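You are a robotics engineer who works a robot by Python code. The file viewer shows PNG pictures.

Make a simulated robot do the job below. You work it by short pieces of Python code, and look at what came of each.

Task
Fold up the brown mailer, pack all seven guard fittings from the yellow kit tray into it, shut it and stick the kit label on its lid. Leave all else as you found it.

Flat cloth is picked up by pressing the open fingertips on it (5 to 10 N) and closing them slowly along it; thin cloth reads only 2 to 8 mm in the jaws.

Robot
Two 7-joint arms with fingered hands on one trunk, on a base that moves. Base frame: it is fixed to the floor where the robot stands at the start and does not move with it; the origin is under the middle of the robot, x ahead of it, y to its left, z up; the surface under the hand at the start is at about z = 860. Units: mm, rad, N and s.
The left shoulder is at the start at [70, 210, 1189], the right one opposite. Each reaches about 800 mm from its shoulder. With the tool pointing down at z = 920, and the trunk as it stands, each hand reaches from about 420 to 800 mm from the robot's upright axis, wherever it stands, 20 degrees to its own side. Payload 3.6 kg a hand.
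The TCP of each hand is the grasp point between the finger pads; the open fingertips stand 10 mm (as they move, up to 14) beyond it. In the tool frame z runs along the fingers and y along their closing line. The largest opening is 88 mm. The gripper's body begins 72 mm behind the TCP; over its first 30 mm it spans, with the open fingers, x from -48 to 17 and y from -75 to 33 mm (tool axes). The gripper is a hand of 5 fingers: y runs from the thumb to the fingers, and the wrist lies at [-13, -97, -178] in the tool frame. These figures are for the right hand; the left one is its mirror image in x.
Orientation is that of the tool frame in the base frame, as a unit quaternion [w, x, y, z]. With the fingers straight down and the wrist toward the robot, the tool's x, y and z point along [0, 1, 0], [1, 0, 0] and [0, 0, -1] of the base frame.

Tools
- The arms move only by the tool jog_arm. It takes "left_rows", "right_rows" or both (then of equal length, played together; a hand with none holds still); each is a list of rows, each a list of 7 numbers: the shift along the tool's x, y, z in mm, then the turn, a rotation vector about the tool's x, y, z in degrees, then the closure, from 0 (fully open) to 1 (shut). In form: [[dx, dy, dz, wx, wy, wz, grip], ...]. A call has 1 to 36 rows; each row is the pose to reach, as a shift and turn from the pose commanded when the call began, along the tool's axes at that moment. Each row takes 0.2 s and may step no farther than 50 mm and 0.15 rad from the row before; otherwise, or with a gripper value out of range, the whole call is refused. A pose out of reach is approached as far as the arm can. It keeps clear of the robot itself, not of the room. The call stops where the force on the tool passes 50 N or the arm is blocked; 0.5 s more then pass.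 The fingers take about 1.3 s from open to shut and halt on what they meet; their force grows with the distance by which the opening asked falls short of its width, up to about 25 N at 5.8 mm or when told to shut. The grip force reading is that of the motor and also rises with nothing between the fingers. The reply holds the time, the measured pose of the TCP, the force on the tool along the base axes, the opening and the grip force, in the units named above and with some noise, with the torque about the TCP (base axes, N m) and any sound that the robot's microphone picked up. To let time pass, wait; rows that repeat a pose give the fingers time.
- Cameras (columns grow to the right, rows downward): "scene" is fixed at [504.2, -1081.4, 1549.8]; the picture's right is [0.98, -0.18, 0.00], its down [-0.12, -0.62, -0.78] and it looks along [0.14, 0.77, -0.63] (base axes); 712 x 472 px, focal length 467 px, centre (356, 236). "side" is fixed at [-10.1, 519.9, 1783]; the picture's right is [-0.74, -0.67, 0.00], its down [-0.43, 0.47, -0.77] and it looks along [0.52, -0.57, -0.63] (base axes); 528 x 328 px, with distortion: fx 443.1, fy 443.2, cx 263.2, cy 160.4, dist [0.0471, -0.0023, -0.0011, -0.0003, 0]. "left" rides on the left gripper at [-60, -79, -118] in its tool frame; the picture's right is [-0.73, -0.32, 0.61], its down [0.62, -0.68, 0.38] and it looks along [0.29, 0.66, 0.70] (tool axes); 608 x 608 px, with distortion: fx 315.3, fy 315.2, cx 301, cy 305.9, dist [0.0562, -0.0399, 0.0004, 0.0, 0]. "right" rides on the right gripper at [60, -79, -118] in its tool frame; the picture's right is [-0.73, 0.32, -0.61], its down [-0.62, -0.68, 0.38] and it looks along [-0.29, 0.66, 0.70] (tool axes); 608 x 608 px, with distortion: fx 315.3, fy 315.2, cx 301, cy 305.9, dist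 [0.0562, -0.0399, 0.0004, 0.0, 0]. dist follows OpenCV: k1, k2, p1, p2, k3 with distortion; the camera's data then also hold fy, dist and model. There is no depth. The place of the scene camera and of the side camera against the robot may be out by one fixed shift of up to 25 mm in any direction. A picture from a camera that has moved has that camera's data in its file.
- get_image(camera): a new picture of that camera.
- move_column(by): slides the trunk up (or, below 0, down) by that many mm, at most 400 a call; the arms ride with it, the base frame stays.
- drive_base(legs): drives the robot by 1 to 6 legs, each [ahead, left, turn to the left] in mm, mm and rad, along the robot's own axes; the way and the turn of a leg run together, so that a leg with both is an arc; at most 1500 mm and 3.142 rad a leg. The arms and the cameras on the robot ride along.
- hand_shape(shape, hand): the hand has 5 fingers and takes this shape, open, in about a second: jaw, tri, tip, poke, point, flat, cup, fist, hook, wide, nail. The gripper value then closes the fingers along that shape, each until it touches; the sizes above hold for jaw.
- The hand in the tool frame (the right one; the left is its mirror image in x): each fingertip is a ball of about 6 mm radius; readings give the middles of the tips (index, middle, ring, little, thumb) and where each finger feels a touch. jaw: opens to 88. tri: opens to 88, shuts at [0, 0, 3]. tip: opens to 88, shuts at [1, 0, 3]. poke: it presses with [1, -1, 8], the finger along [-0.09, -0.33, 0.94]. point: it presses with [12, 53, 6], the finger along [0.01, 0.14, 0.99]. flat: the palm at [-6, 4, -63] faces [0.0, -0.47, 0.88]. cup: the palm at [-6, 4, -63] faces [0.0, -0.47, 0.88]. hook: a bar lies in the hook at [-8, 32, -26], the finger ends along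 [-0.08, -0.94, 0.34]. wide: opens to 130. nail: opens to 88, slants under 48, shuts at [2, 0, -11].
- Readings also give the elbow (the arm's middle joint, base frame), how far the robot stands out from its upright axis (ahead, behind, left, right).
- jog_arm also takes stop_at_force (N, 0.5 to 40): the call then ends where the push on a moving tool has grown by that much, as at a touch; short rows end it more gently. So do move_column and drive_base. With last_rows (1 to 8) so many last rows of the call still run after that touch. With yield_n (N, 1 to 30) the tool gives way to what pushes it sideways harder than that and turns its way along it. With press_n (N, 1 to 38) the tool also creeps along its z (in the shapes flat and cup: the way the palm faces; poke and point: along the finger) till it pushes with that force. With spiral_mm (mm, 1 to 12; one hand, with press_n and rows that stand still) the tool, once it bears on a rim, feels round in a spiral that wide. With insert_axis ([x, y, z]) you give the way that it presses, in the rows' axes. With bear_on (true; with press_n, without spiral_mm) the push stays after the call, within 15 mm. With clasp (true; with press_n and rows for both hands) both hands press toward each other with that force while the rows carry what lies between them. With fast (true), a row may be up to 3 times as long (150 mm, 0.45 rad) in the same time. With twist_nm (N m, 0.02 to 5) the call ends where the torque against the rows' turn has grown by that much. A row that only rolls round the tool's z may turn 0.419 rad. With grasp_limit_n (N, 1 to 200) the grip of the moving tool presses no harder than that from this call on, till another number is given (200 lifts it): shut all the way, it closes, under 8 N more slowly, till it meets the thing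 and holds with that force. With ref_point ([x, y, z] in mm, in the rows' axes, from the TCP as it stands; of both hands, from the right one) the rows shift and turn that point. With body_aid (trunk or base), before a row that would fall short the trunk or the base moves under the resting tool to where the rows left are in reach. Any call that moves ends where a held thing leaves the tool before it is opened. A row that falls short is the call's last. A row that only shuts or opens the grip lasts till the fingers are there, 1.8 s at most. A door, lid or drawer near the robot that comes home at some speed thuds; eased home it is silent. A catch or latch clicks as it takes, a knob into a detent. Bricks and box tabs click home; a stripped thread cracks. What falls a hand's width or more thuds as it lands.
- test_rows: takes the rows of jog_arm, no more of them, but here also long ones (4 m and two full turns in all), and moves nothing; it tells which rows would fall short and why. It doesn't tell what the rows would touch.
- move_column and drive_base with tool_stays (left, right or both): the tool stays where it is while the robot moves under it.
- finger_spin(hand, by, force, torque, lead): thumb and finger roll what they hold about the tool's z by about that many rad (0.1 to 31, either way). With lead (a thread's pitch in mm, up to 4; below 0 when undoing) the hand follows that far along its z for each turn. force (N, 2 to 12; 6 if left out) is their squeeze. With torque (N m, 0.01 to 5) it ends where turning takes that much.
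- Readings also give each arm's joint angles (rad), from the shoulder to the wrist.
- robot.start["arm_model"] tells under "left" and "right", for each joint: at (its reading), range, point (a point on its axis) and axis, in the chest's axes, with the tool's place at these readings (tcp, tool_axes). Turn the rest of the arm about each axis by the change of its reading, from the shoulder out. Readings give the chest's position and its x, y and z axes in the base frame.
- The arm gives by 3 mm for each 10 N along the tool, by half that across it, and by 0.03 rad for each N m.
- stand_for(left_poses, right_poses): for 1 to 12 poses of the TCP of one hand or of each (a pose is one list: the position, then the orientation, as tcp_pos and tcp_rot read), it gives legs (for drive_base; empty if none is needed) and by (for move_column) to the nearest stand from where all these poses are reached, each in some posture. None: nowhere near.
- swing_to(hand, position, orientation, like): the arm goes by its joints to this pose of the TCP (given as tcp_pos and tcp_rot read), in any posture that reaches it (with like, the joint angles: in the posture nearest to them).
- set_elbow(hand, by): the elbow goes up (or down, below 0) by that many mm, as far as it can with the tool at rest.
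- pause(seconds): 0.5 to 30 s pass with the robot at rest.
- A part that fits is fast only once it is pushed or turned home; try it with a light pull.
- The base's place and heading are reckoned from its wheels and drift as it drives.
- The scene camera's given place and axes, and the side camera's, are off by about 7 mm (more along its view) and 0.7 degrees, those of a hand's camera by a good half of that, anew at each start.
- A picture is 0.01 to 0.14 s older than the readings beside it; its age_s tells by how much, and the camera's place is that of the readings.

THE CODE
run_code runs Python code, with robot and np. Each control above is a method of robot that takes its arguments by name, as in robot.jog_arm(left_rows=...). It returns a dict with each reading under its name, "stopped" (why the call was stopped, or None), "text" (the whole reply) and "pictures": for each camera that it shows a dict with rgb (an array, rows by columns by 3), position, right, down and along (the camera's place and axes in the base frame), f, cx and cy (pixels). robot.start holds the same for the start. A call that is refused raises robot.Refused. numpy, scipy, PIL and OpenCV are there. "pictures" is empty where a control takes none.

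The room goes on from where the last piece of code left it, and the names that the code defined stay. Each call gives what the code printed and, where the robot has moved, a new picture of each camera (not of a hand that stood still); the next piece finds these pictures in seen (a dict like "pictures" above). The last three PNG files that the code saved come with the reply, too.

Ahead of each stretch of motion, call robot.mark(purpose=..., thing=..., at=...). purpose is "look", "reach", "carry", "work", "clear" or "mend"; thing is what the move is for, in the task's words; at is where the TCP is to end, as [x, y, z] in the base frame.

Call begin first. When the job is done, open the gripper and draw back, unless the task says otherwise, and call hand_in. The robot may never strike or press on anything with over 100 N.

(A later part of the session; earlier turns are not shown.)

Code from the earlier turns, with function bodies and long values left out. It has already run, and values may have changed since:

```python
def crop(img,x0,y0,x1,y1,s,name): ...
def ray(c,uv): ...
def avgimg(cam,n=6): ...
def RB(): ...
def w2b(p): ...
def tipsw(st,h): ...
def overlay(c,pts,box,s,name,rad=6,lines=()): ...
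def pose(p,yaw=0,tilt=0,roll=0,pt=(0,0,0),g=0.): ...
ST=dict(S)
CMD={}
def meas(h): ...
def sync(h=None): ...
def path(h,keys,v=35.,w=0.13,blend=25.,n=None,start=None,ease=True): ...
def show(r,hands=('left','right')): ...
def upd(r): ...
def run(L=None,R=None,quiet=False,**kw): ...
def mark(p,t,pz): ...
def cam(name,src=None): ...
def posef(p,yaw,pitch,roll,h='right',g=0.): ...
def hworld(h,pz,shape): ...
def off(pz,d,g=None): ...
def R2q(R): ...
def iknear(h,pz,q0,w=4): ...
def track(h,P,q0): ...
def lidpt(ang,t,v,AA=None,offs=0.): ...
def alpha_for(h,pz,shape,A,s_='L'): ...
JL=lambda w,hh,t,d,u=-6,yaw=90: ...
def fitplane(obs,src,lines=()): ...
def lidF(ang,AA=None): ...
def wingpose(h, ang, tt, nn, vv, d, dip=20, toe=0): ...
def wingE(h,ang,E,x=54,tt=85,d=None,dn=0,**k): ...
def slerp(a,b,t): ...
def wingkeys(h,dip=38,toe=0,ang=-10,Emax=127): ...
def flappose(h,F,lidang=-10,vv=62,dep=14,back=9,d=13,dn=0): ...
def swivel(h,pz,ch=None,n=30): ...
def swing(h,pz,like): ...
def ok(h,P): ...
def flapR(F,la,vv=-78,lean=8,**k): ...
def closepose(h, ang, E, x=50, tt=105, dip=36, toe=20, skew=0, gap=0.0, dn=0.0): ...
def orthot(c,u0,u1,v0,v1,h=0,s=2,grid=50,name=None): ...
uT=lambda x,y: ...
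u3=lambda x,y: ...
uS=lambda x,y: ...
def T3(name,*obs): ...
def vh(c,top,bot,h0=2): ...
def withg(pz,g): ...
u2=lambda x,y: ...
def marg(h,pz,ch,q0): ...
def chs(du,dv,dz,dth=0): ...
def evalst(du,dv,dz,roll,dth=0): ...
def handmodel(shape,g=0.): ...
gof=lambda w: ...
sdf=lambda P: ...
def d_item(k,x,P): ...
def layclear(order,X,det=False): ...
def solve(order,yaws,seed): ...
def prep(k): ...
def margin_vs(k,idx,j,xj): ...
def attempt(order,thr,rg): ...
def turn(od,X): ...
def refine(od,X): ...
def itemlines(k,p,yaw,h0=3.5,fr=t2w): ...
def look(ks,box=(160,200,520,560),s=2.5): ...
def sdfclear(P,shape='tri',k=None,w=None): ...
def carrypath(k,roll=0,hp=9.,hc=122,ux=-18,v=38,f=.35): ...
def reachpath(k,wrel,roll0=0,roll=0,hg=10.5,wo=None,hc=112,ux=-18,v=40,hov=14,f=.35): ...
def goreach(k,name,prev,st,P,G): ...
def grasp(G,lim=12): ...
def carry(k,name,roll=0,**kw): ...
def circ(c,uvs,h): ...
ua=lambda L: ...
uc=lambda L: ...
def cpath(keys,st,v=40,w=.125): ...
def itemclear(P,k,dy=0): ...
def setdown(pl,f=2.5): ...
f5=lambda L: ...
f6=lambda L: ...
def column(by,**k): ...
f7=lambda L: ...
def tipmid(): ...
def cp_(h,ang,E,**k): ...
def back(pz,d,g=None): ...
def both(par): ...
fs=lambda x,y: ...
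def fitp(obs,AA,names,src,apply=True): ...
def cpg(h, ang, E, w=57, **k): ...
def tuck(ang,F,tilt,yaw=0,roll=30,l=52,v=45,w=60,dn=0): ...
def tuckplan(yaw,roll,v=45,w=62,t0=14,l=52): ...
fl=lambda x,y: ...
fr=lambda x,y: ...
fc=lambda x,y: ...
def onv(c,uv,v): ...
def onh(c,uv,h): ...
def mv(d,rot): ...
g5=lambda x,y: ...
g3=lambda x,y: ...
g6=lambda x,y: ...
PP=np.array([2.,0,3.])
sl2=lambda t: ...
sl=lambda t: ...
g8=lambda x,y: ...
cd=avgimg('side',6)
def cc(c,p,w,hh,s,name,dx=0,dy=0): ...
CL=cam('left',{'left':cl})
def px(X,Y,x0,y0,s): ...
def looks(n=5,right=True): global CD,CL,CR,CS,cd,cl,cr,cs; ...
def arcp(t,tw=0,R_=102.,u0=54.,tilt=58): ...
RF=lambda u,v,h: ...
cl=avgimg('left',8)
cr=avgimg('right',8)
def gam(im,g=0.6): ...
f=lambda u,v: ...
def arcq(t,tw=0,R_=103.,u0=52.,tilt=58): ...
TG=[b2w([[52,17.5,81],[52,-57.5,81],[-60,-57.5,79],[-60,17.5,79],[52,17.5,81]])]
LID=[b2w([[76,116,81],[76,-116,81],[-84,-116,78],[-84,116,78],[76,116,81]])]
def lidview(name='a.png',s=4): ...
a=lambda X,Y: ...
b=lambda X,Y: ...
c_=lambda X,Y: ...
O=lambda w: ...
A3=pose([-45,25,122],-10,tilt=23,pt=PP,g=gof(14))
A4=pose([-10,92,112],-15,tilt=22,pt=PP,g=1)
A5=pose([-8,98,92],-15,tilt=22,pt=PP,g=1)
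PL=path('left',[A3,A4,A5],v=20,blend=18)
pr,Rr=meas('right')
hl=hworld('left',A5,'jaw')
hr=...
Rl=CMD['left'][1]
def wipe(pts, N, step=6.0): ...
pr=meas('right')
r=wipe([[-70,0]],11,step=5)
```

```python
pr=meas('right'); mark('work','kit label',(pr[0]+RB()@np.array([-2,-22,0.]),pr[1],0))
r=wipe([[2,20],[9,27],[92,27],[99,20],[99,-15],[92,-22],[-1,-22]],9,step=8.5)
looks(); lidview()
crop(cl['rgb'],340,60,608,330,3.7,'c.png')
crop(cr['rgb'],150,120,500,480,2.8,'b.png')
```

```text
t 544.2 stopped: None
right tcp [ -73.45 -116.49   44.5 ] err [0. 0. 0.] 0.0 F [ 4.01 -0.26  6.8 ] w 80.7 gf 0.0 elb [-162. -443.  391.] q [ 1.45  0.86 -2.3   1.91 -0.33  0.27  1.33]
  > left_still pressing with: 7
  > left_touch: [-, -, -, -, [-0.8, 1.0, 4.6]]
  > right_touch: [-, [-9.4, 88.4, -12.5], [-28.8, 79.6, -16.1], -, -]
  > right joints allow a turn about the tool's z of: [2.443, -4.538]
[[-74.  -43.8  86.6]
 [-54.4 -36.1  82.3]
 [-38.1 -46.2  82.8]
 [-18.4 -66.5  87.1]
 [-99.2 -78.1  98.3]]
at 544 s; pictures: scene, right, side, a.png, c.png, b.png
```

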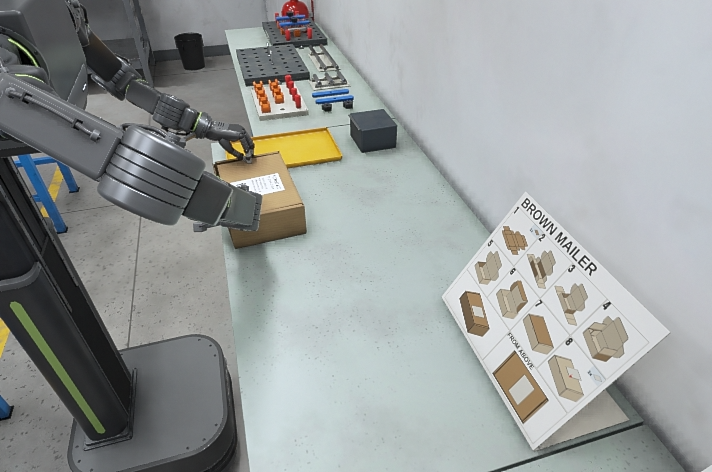

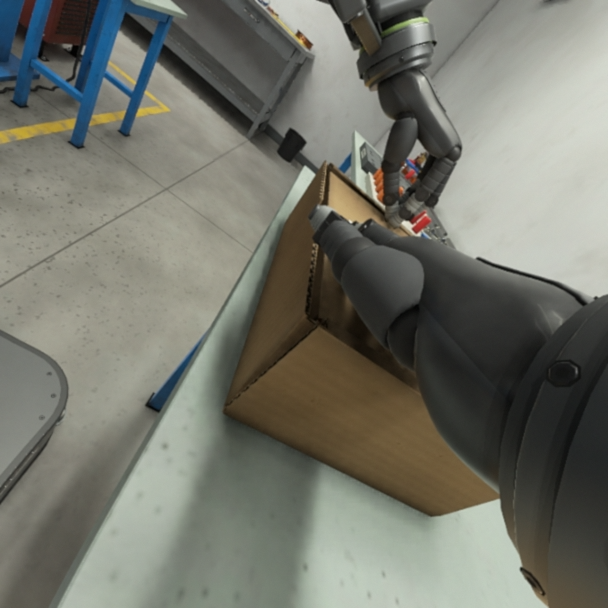

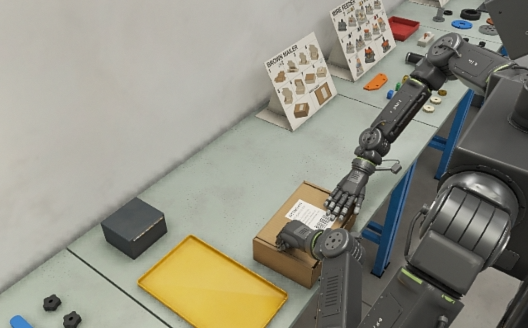

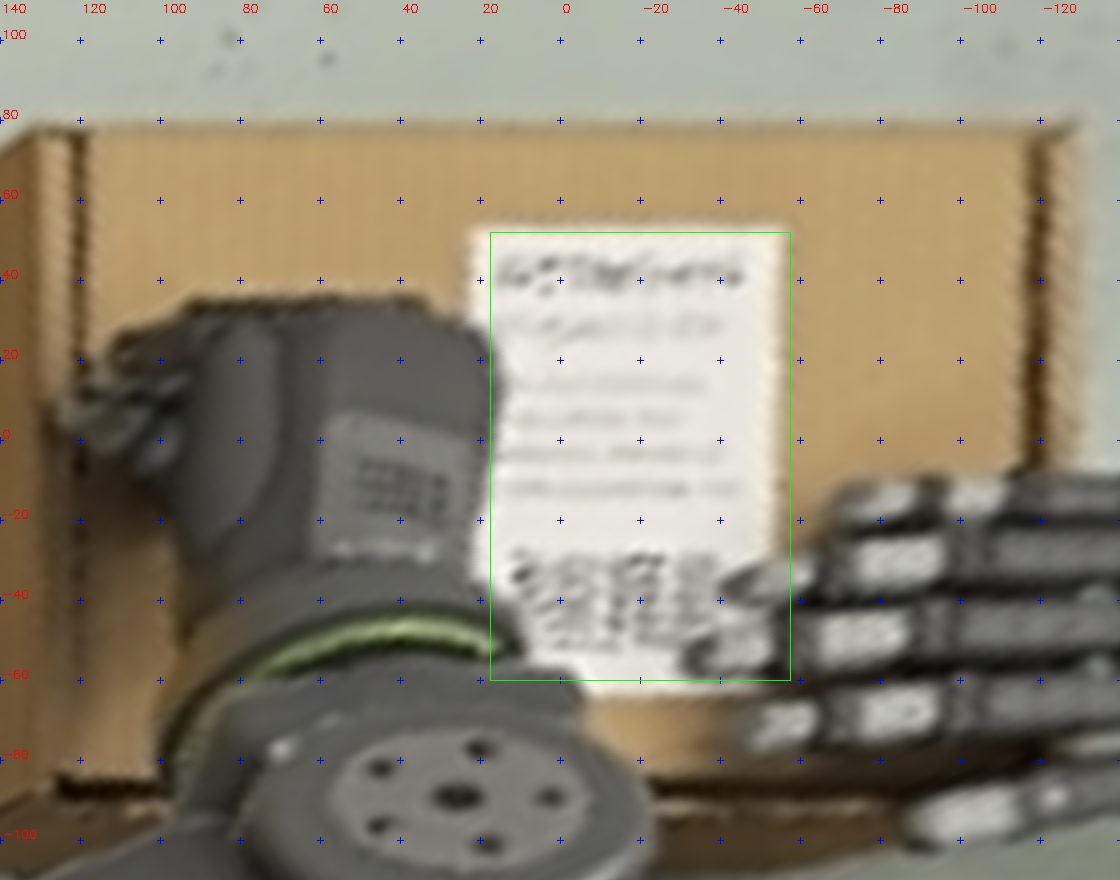

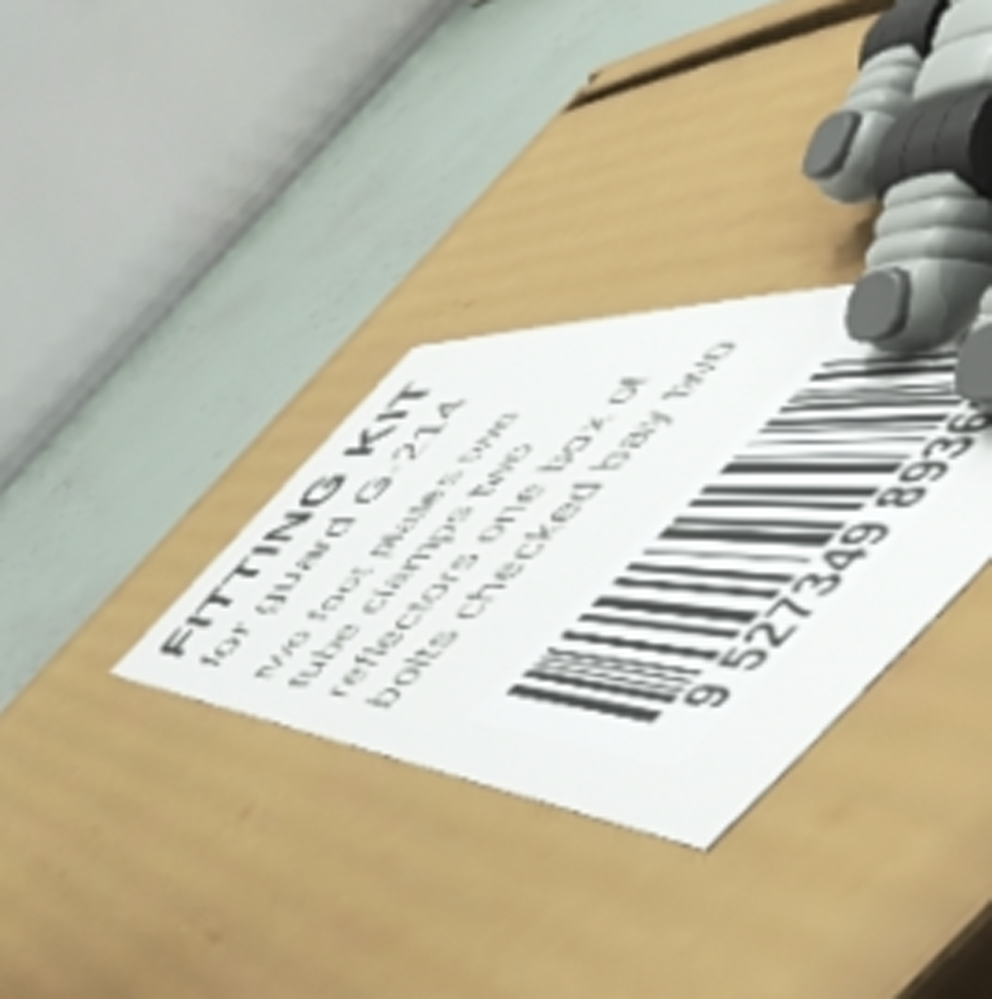

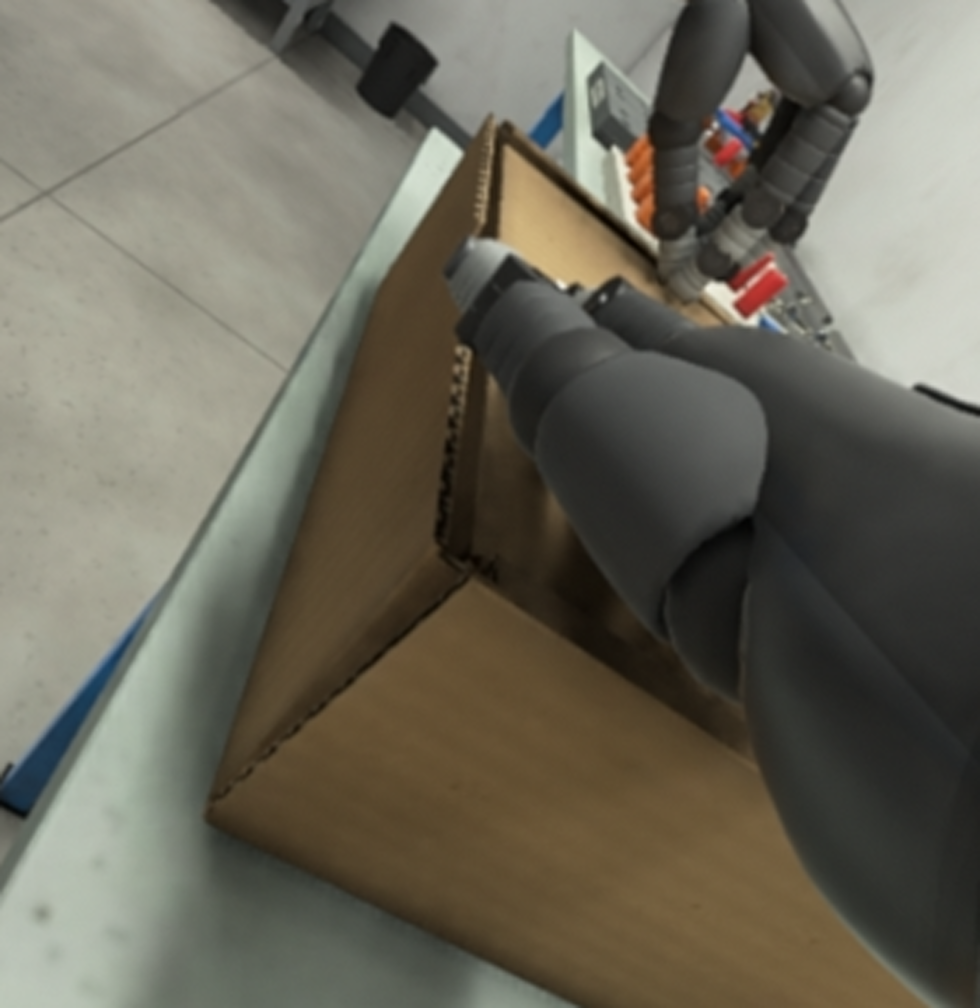

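```python
def bpv(c,uv,v0):
    t,d=ray(c,uv); t=w2b(t); d=d[0]@RB(); return t+d*(v0-t[1])/d[1]
cr=avgimg('right',8); CR=cam('right',{'right':cr})
crop(gam(cr['rgb'],0.55),210,290,350,430,7,'a.png')
for n,(X,Y) in dict(top_front=(437,545),side_top=(470,577),bottom=(207,815)).items():
    print(n,[bpv(CR,px(X,Y,150,120,2.8),v0).round(1) for v0 in (-122,-127)])
cl=avgimg('left',6); crop(gam(cl['rgb'],0.6),280,340,608,608,3,'b.png')
cs=avgimg('scene',8); crop(cs['rgb'],200,140,320,260,8,'c.png')
```

```text
top_front [array([ -91.4, -122. ,   81.3]), array([ -93.5, -127. ,   84.7])]
side_top [array([ -84. , -122. ,   79.8]), array([ -86.5, -127. ,   83.3])]
bottom [array([ -83.3, -122. ,   -1.6]), array([ -85.9, -127. ,    6. ])]
at 544 s; pictures: a.png, b.png, c.png
```

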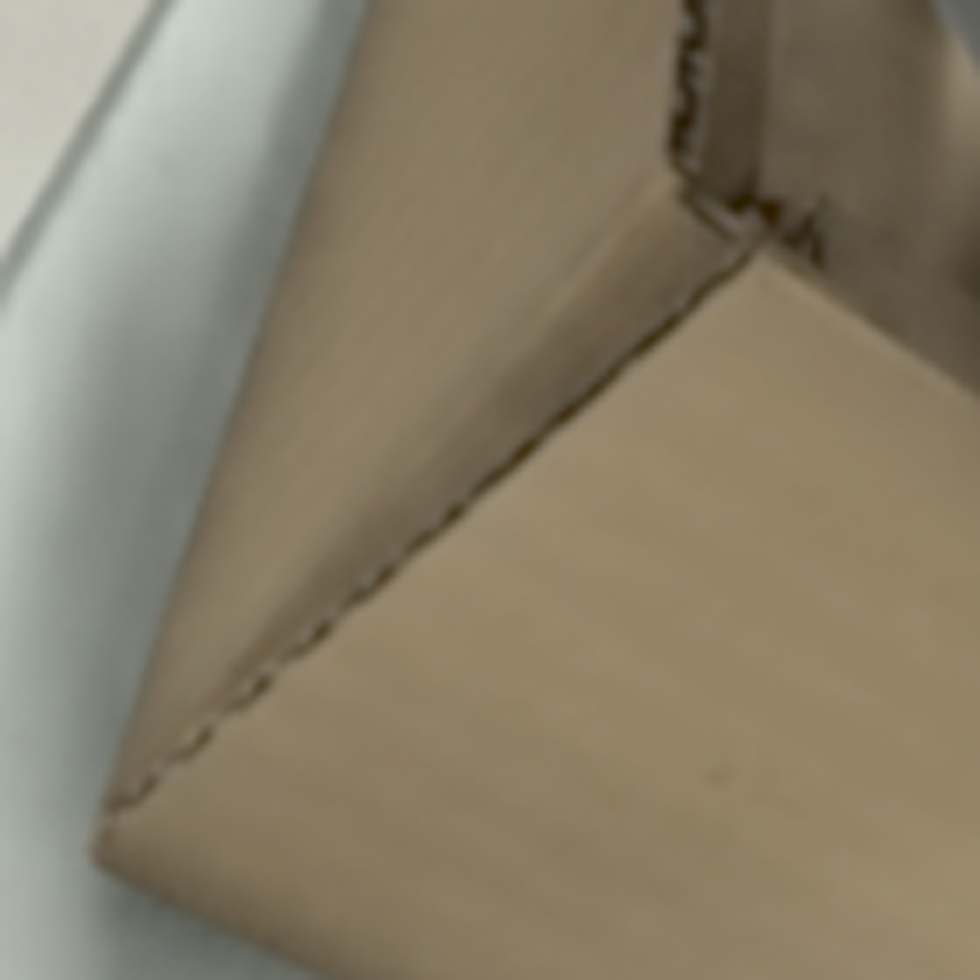

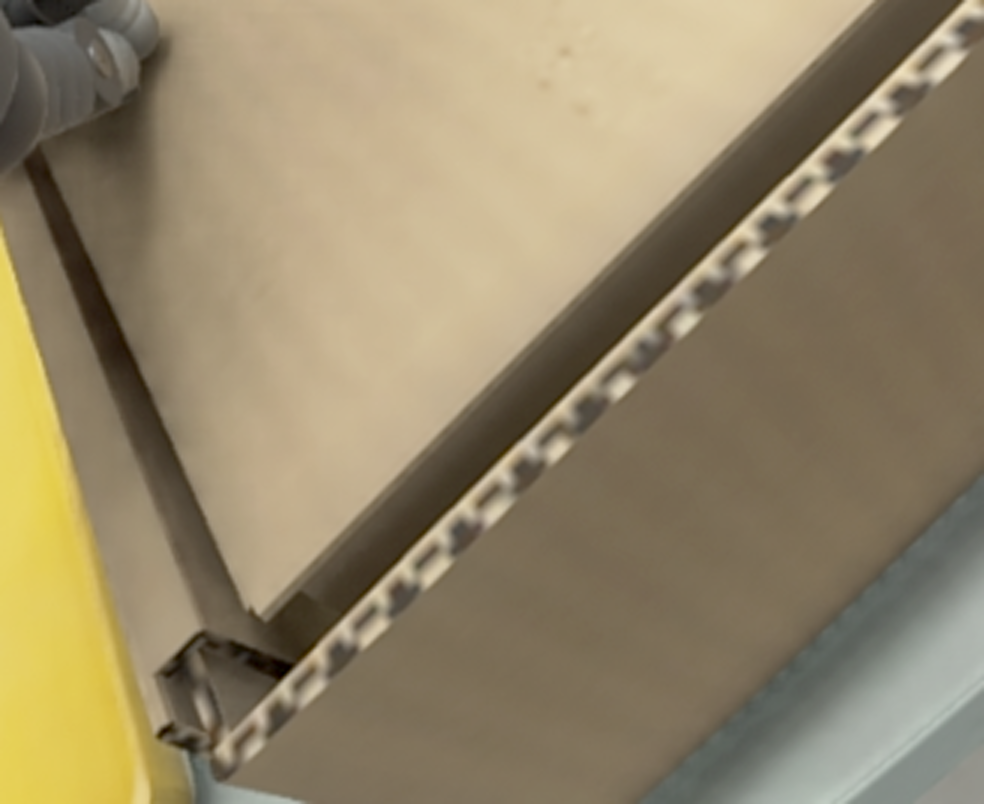

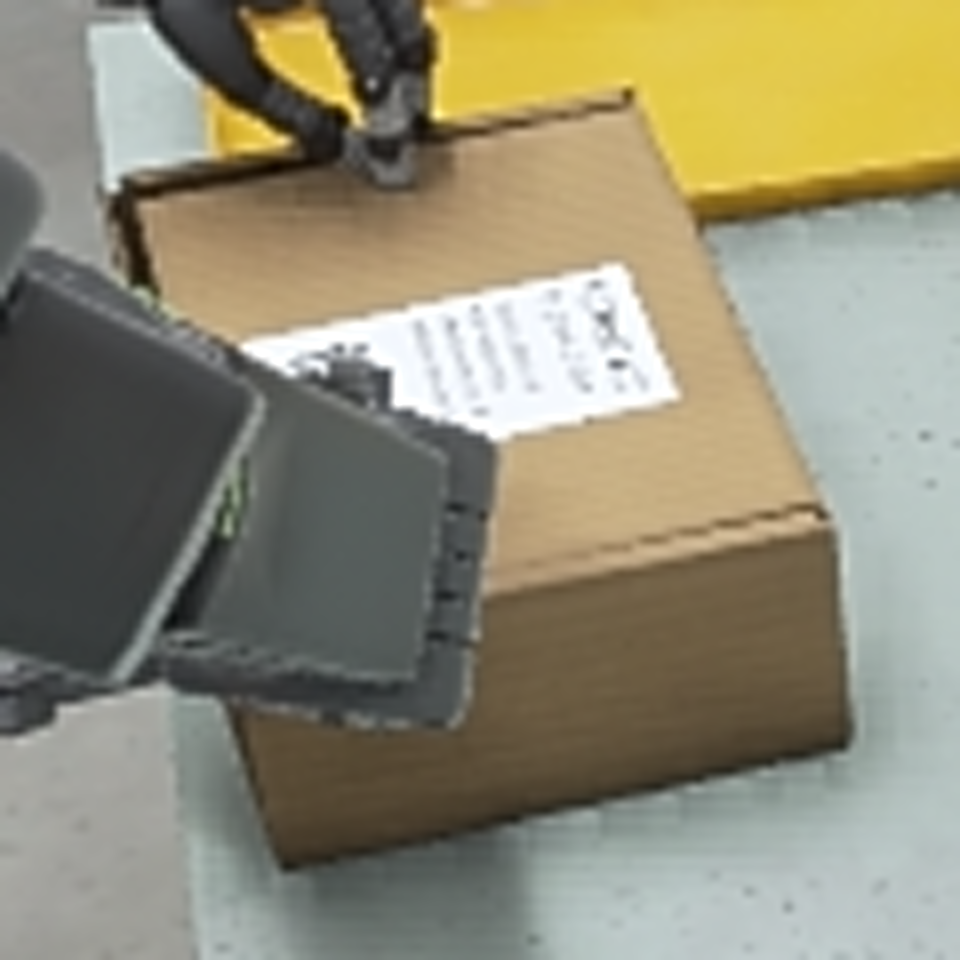

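```python
F1=pose([-16,95,110],-14,tilt=24,pt=PP,g=1)
F2=pose([-108,52,112],-5,tilt=50,pt=PP,g=1)
F3=pose([-109,36,72],-3,tilt=55,pt=PP,g=1)
F4=pose([-104,36,67],-3,tilt=55,pt=PP,g=1)
F5=pose([-84,36,67],-3,tilt=55,pt=PP,g=1)
PL=path('left',[F1,F2,F3,F4],v=18,blend=16)
PP2=path('left',[F5],v=2.5,ease=False,start=F4)
print(len(PL),ok('left',PL+PP2))
def sdbox(P):
    q=np.abs(P-np.array([-6,0,41.]))-np.array([86,128,41.])
    return np.linalg.norm(np.maximum(q,0),axis=1)+np.minimum(q.max(1),0)
print([round(float(min((sdbox(v[0])-v[1]).min() for v in hworld('left',p,'jaw').values()))) for p in PL])
pr,Rr=meas('right'); hr=hworld('right',(pr,Rr,0),'flat')
print([round(float(min((np.linalg.norm(a[0][:,None]-b[0][None],axis=2)-a[1][:,None]-b[1][None]).min() for a in hworld('left',p,'jaw').values() for b in hr.values()))) for p in PL+PP2[-1:]])
print({k:round(float((v[0][:,2]-v[1]).min()),1) for k,v in hworld('left',F4,'jaw').items()})
print(w2b(np.array(ST['left_fingertips'])@F4[1].T+F4[0]).round(1))
```

```text
11 True
[7, 20, 23, 23, 23, 23, 24, 22, 11, 6, 2]
[120, 116, 107, 99, 93, 89, 85, 79, 72, 65, 62, 56]
{'index': 63.2, 'middle': 63.8, 'ring': 65.5, 'little': 73.0, 'thumb': 60.0, 'palm': 80.2, 'flange': 53.7, 'wrist': 41.4, 'cam': 47.0}
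[[-100.8   29.    70.7]
 [-102.4   43.8   68.6]
 [-102.9   57.5   71. ]
 [-110.6   70.9   78.4]
 [-105.4   34.7   68.3]]
at 544 s; pictures: scene, side
```

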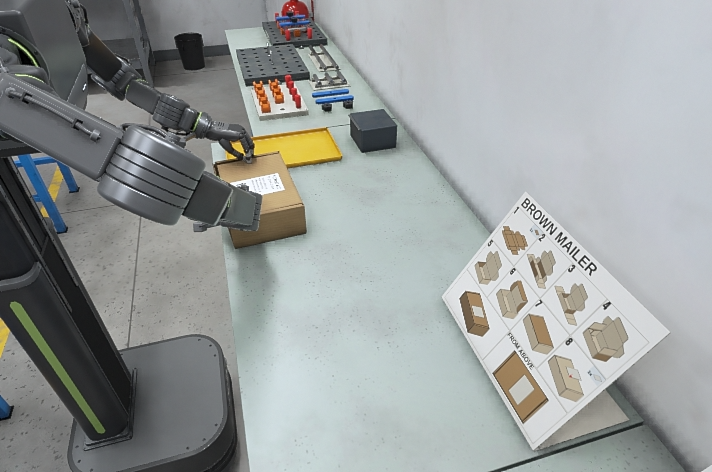

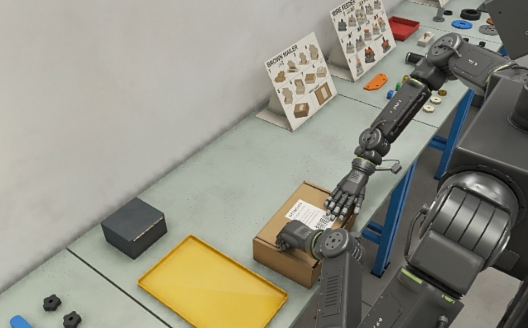

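```python
F1=pose([-16,95,112],-14,tilt=24,pt=PP,g=1)
F2=pose([-111,52,114],-5,tilt=50,pt=PP,g=1)
F3=pose([-112,36,74],-3,tilt=55,pt=PP,g=1)
F4=pose([-107,36,69],-3,tilt=55,pt=PP,g=1)
F5=pose([-83,36,69],-3,tilt=55,pt=PP,g=1)
PL=path('left',[F1,F2,F3,F4],v=18,blend=16)
PP2=path('left',[F5],v=2.5,ease=False,start=F4)
mark('reach','brown mailer',F4)
r=run(L=PL); show(r,('right',))
print(w2b(tipsw(ST,'left')).round(1))
if not r['stopped']:
    mark('work','brown mailer',pose([-90,36,69],-3,tilt=55,pt=PP,g=1))
    r=run(L=PP2,stop_at_force=5); show(r,('right',))
    print(w2b(tipsw(ST,'left')).round(1))
looks(); lidview()
crop(gam(cr['rgb'],0.55),210,290,350,430,7,'b.png')
crop(gam(cl['rgb'],0.7),150,100,608,608,2,'c.png')
```

```text
t 547.0 stopped: None
left tcp [-106.79   34.06   68.4 ] err [ 2.77 -0.07 -2.32] 0.3 F [ 0.11 -0.53 -0.1 ] w 0.0 gf 8.4 elb [-406.  325.  164.] q [-0.29  0.47 -1.1   1.97  1.41  1.17 -1.4 ]
  > right_touch: [-, [-9.2, 87.9, -12.7], [-28.4, 81.4, -17.3], -, -]
  > left joints allow a turn about the tool's z of: [1.396, -1.222]
t 547.0 stopped: None
right tcp [ -73.68 -117.87   43.9 ] err [-0.23 -1.38 -0.6 ] 0.1 F [ 2.71 -0.15  6.1 ] w 80.7 gf 0.1 elb [-162. -440.  395.] q [ 1.45  0.86 -2.3   1.92 -0.33  0.27  1.33]
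  > right_touch: [-, [-9.2, 87.9, -12.7], [-28.4, 81.4, -17.3], -, -]
  > left joints allow a turn about the tool's z of: [1.396, -1.222]
[[-101.    28.9   70.4]
 [-102.7   43.8   68.4]
 [-103.1   57.4   70.8]
 [-110.8   70.8   78.3]
 [-106.3   33.5   66.7]]
t 548.9 stopped: stopped in row 7 (left hand): the force on the tool changed by as much as was asked; the commanded pose now lies on the row's line, as far along as the tool got
left tcp [-97.15  32.86  68.7 ] err [0. 0. 0.] 0.0 F [-0.72 -0.69 -0.1 ] w 0.0 gf 7.8 elb [-402.  321.  160.] q [-0.28  0.47 -1.08  1.97  1.43  1.15 -1.41]
  > right_touch: [-, [-9.6, 86.6, -11.4], [-27.0, 79.8, -14.8], -, -]
  > left joints allow a turn about the tool's z of: [1.571, -1.222]
  > stopped in row 7 (left hand): the force on the tool changed by as much as was asked; the commanded pose now lies on the row's line, as far along as the tool got
t 548.9 stopped: stopped in row 7 (left hand): the force on the tool changed by as much as was asked; the commanded pose now lies on the row's line, as far along as the tool got
right tcp [ -73.94 -116.41   44.3 ] err [-0.49  0.08 -0.2 ] 0.5 F [0.36 0.35 3.6 ] w 80.7 gf 0.0 elb [-163. -449.  393.] q [ 1.44  0.87 -2.29  1.92 -0.33  0.27  1.32]
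  > right_touch: [-, [-9.6, 86.6, -11.4], [-27.0, 79.8, -14.8], -, -]
  > left joints allow a turn about the tool's z of: [1.571, -1.222]
  > stopped in row 7 (left hand): the force on the tool changed by as much as was asked; the commanded pose now lies on the row's line, as far along as the tool got
[[ -92.6   27.7   68.4]
 [ -93.    42.5   68.7]
 [ -93.4   56.2   71.1]
 [-101.    69.6   78.6]
 [ -97.    33.5   65.7]]
at 549 s; pictures: scene, left, side, a.png, b.png, c.png
```

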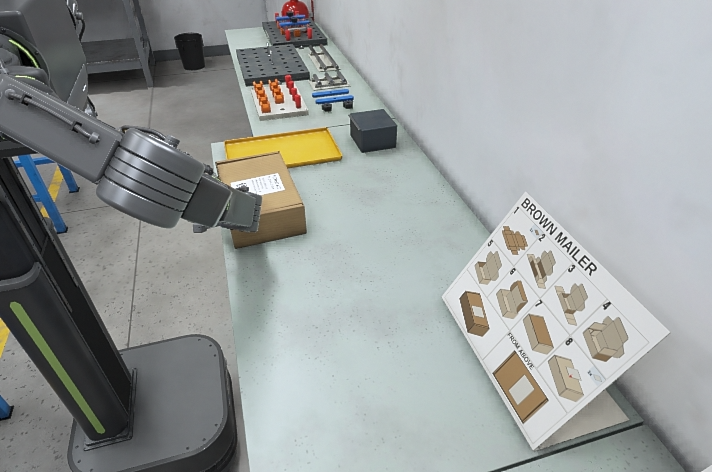

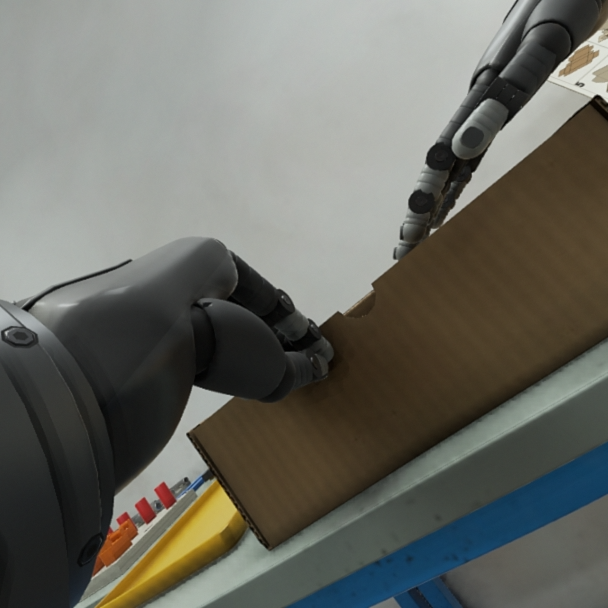

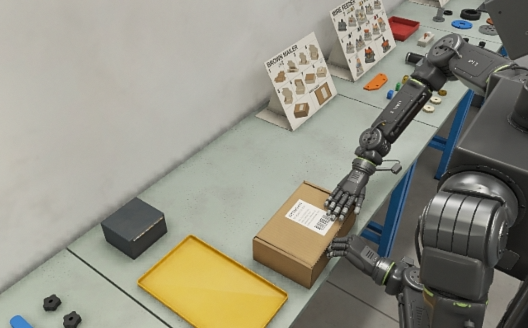

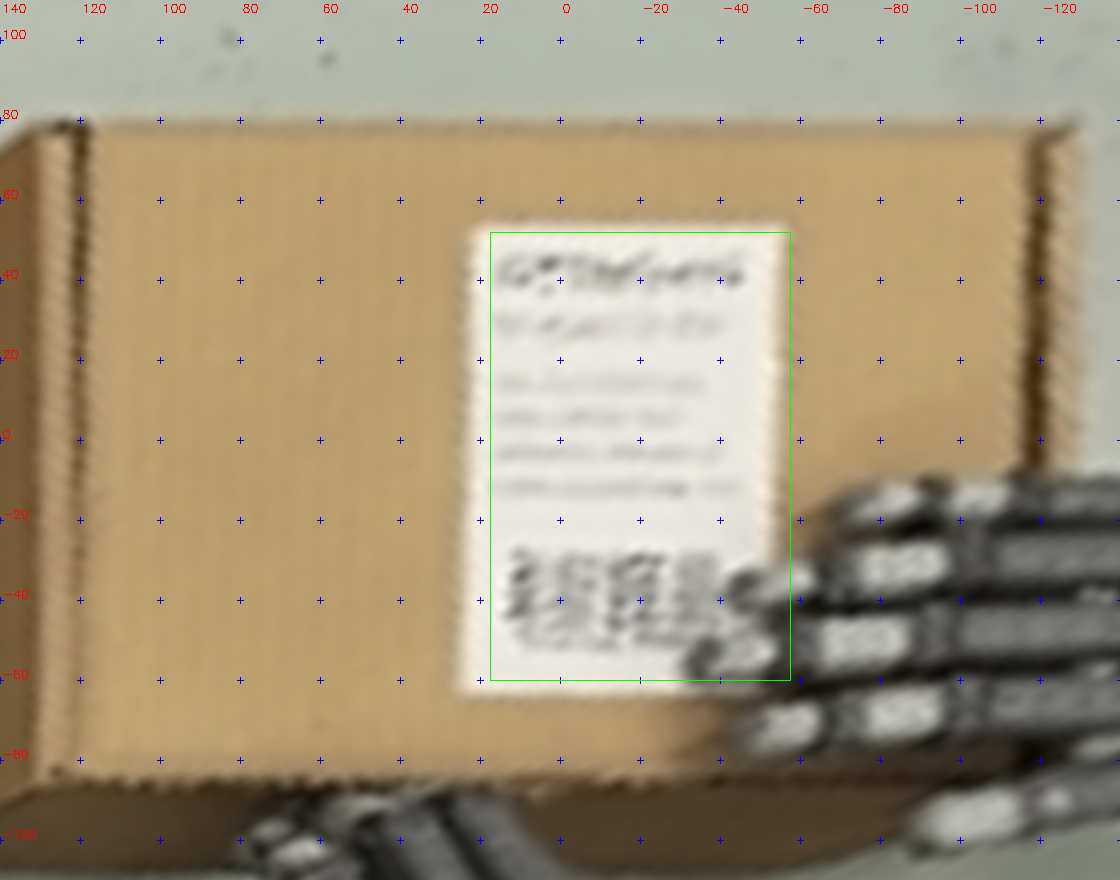

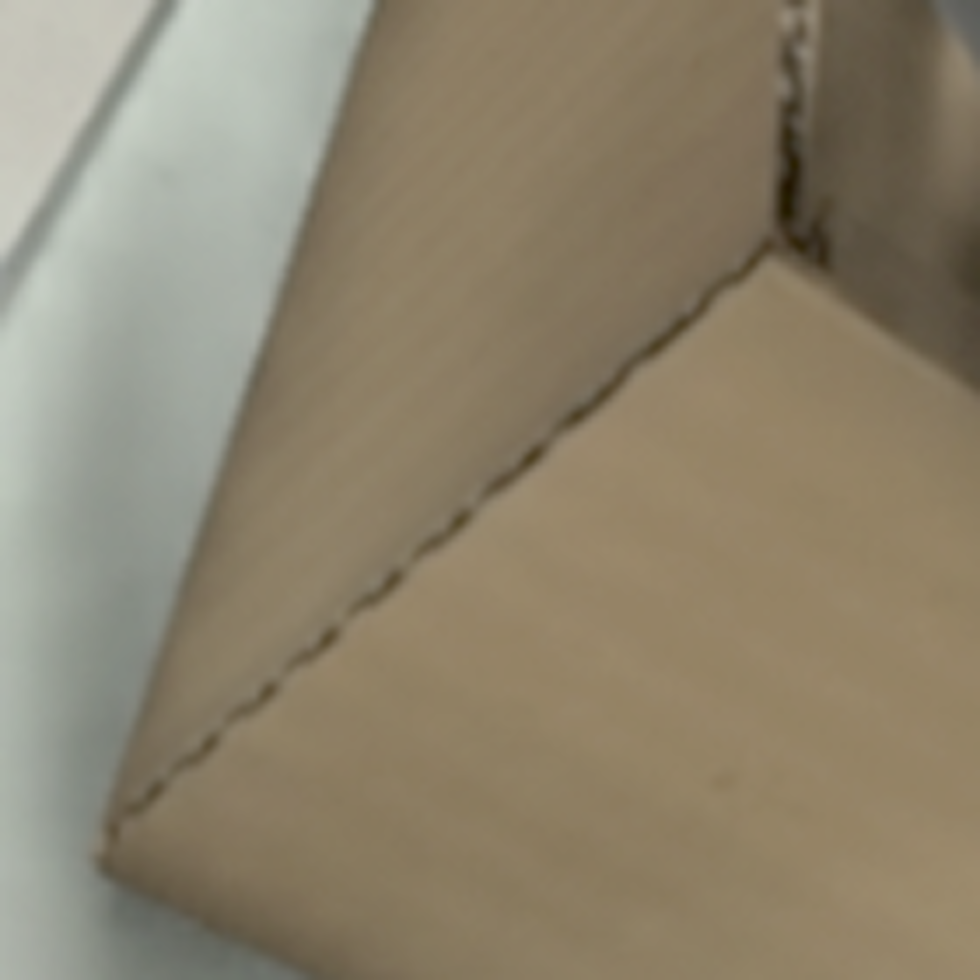

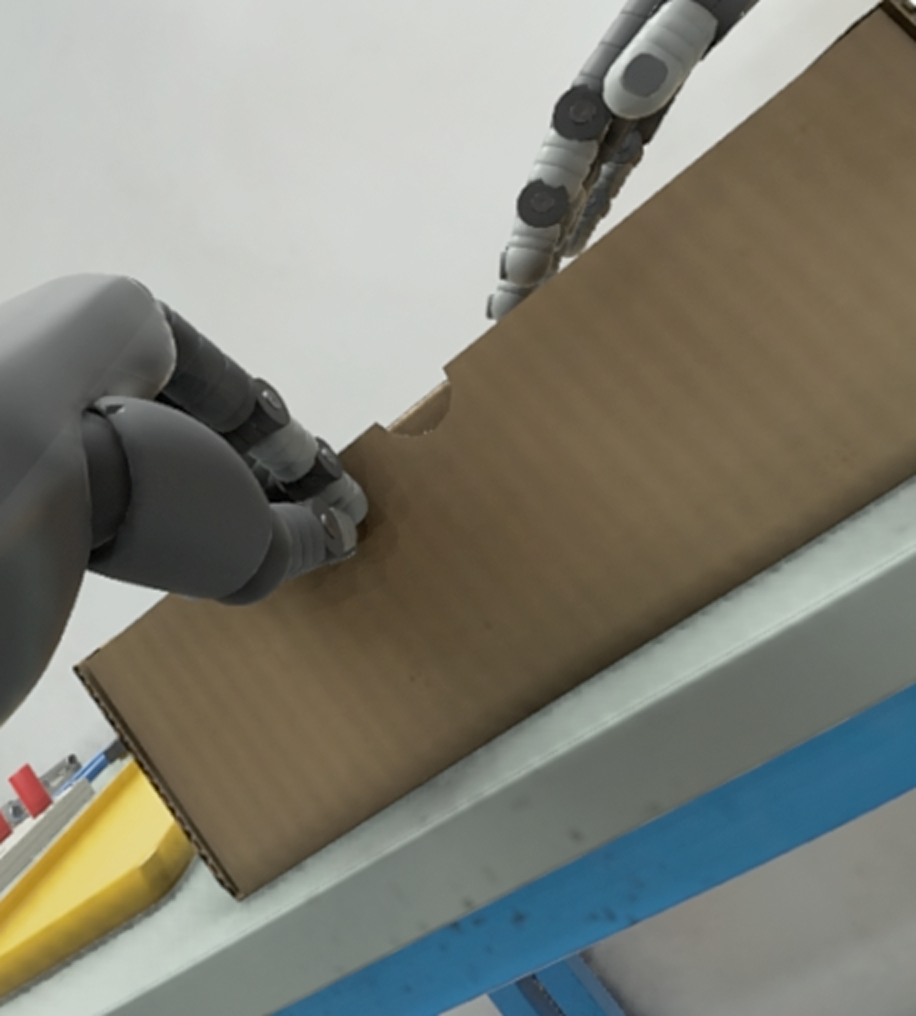

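```python
E1=pose([-128,40,82],-3,tilt=55,pt=PP,g=1)
E2=pose([-140,130,200],-3,tilt=48,pt=PP,g=0)
PL=path('left',[E1,E2],v=26,blend=22)
c0=(CMD['right'][0],CMD['right'][1],0.)
PR=path('right',[off(c0,[0,-2,30]),posef([-50,-190,200],78,24,0,'right')],v=28,blend=20)
n=max(len(PL),len(PR))
PL=path('left',[E1,E2],v=26,blend=22,n=n); PR=path('right',[off(c0,[0,-2,30]),posef([-50,-190,200],78,24,0,'right')],v=28,blend=20,n=n)
print(n,ok('left',PL),ok('right',PR))
print([round(float(min((sdbox(v[0])-v[1]).min() for v in hworld('left',p,'jaw').values()))) for p in PL])
print([round(float(min((sdbox(v[0])-v[1]).min() for v in hworld('right',p,'flat').values()))) for p in PR])
print([round(float(min((np.linalg.norm(a[0][:,None]-b[0][None],axis=2)-a[1][:,None]-b[1][None]).min() for a in hworld('left',p,'jaw').values() for b in hworld('right',q,'flat').values()))) for p,q in zip(PL,PR)])
```

```text
left left hand would fall short: row 7, 8, 9 (row 7: joint 4 at its end (1 is at the shoulder); short by 7.0 mm and 0.0 rad; the last pose is in reach with the trunk moved by 50.0 mm; with body_aid the robot looks for a place from which the rows are in reach)
left fingertips at the last pose, as now bent (base frame): [[284.0, -35.0, 1061.0], [281.0, -21.0, 1060.0], [277.0, -7.0, 1063.0], [270.0, 5.0, 1071.0], [278.0, -30.0, 1058.0]]
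9 False True
[5, 23, 36, 51, 63, 76, 89, 103, 110]
[10, 31, 44, 56, 69, 82, 98, 117, 128]
[65, 90, 121, 152, 185, 218, 252, 287, 304]
at 549 s; pictures: scene, side
```

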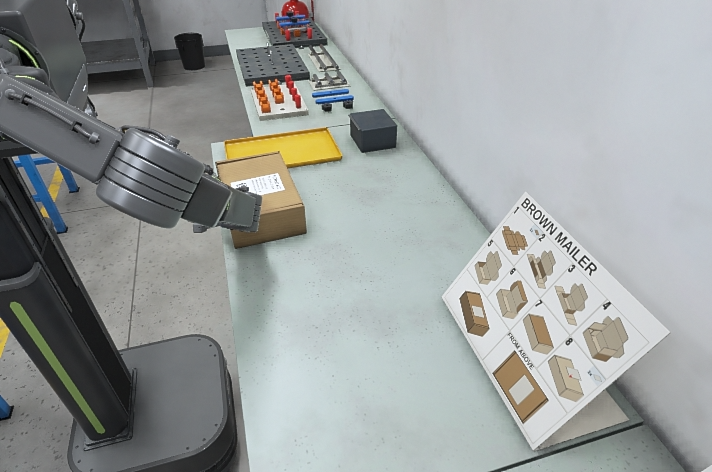

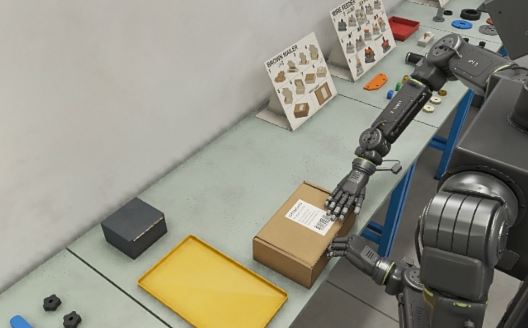

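```python
E1=pose([-124,42,88],-3,tilt=55,pt=PP,g=1)
good=None
for p,y,t in (([-90,190,200],0,55),([-70,200,205],0,58),([-50,220,210],0,58),([-30,240,215],0,58)):
    E15=pose([-120,90,140],-2,tilt=55,pt=PP,g=0.6)
    E2=pose(p,y,tilt=t,pt=PP,g=0)
    PL=path('left',[E1,E15,E2],v=26,blend=22)
    if ok('left',PL): good=p; break
print(good,len(PL))
n=len(PL)
PR=path('right',[off(c0,[0,-2,30]),posef([-50,-190,200],78,24,0,'right')],v=28,blend=20,n=n)
cl_=[round(float(min((sdbox(v[0])-v[1]).min() for v in hworld('left',p,'jaw').values()))) for p in PL]; print(cl_)
if good and min(cl_)>=3 and ok('right',PR):
    mark('clear','brown mailer',E2)
    r=run(L=PL,R=PR,grasp_limit_n=200)
    looks(8); lidview()
    crop(cs['rgb'],180,80,420,270,4.5,'b.png')
    crop(cd['rgb'],90,150,390,328,3.8,'c.png')
```

```text
left left hand would fall short: row 9, 10 (row 9: joint 4 at its end (1 is at the shoulder); short by 26.0 mm and 0.0 rad; the last pose is in reach with the trunk moved by 50.0 mm; with body_aid the robot looks for a place from which the rows are in reach)
left fingertips at the last pose, as now bent (base frame): [[323.0, 33.0, 1061.0], [319.0, 46.0, 1060.0], [315.0, 60.0, 1063.0], [306.0, 71.0, 1070.0], [318.0, 38.0, 1058.0]]
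left left hand would fall short: row 10, 11 (row 10: joint 4 at its end (1 is at the shoulder); short by 20.0 mm and 0.0 rad; the last pose is in reach with the trunk moved by 50.0 mm; with body_aid the robot looks for a place from which the rows are in reach)
left fingertips at the last pose, as now bent (base frame): [[341.0, 46.0, 1066.0], [337.0, 60.0, 1065.0], [333.0, 73.0, 1068.0], [323.0, 85.0, 1075.0], [336.0, 51.0, 1063.0]]
left left hand would fall short: row 11, 12 (row 11: joint 4 at its end (1 is at the shoulder); short by 24.0 mm and 0.0 rad; the last pose is in reach with the trunk moved by 50.0 mm; with body_aid the robot looks for a place from which the rows are in reach)
left fingertips at the last pose, as now bent (base frame): [[357.0, 69.0, 1071.0], [354.0, 83.0, 1070.0], [349.0, 96.0, 1073.0], [340.0, 108.0, 1080.0], [352.0, 74.0, 1068.0]]
[-30, 240, 215] 13
[5, 22, 37, 45, 51, 52, 54, 62, 76, 92, 109, 127, 137]
t 552.6 stopped: None
left tcp [-34.65 239.38 216.4 ] err [-2.11  1.38 -0.19] 0.1 F [ 0.12  0.08 -0.4 ] w 81.6 gf 0.0 elb [-358.  496.  341.] q [-0.55  1.29 -0.5   2.52  1.88  1.21 -1.2 ]
right tcp [ -78.46 -272.6   177.2 ] err [-1.73  0.83 -0.67] 0.3 F [-0.07  0.21  1.4 ] w 80.7 gf 0.0 elb [-331. -523.  442.] q [ 2.11  1.49 -2.45  2.17 -1.08  0.81  2.06]
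  > left joints allow a turn about the tool's z of: [1.571, 0.0]
  > right joints allow a turn about the tool's z of: [0.524, -3.316]
at 562 s; pictures: scene, right, left, side, a.png, b.png, c.png
```

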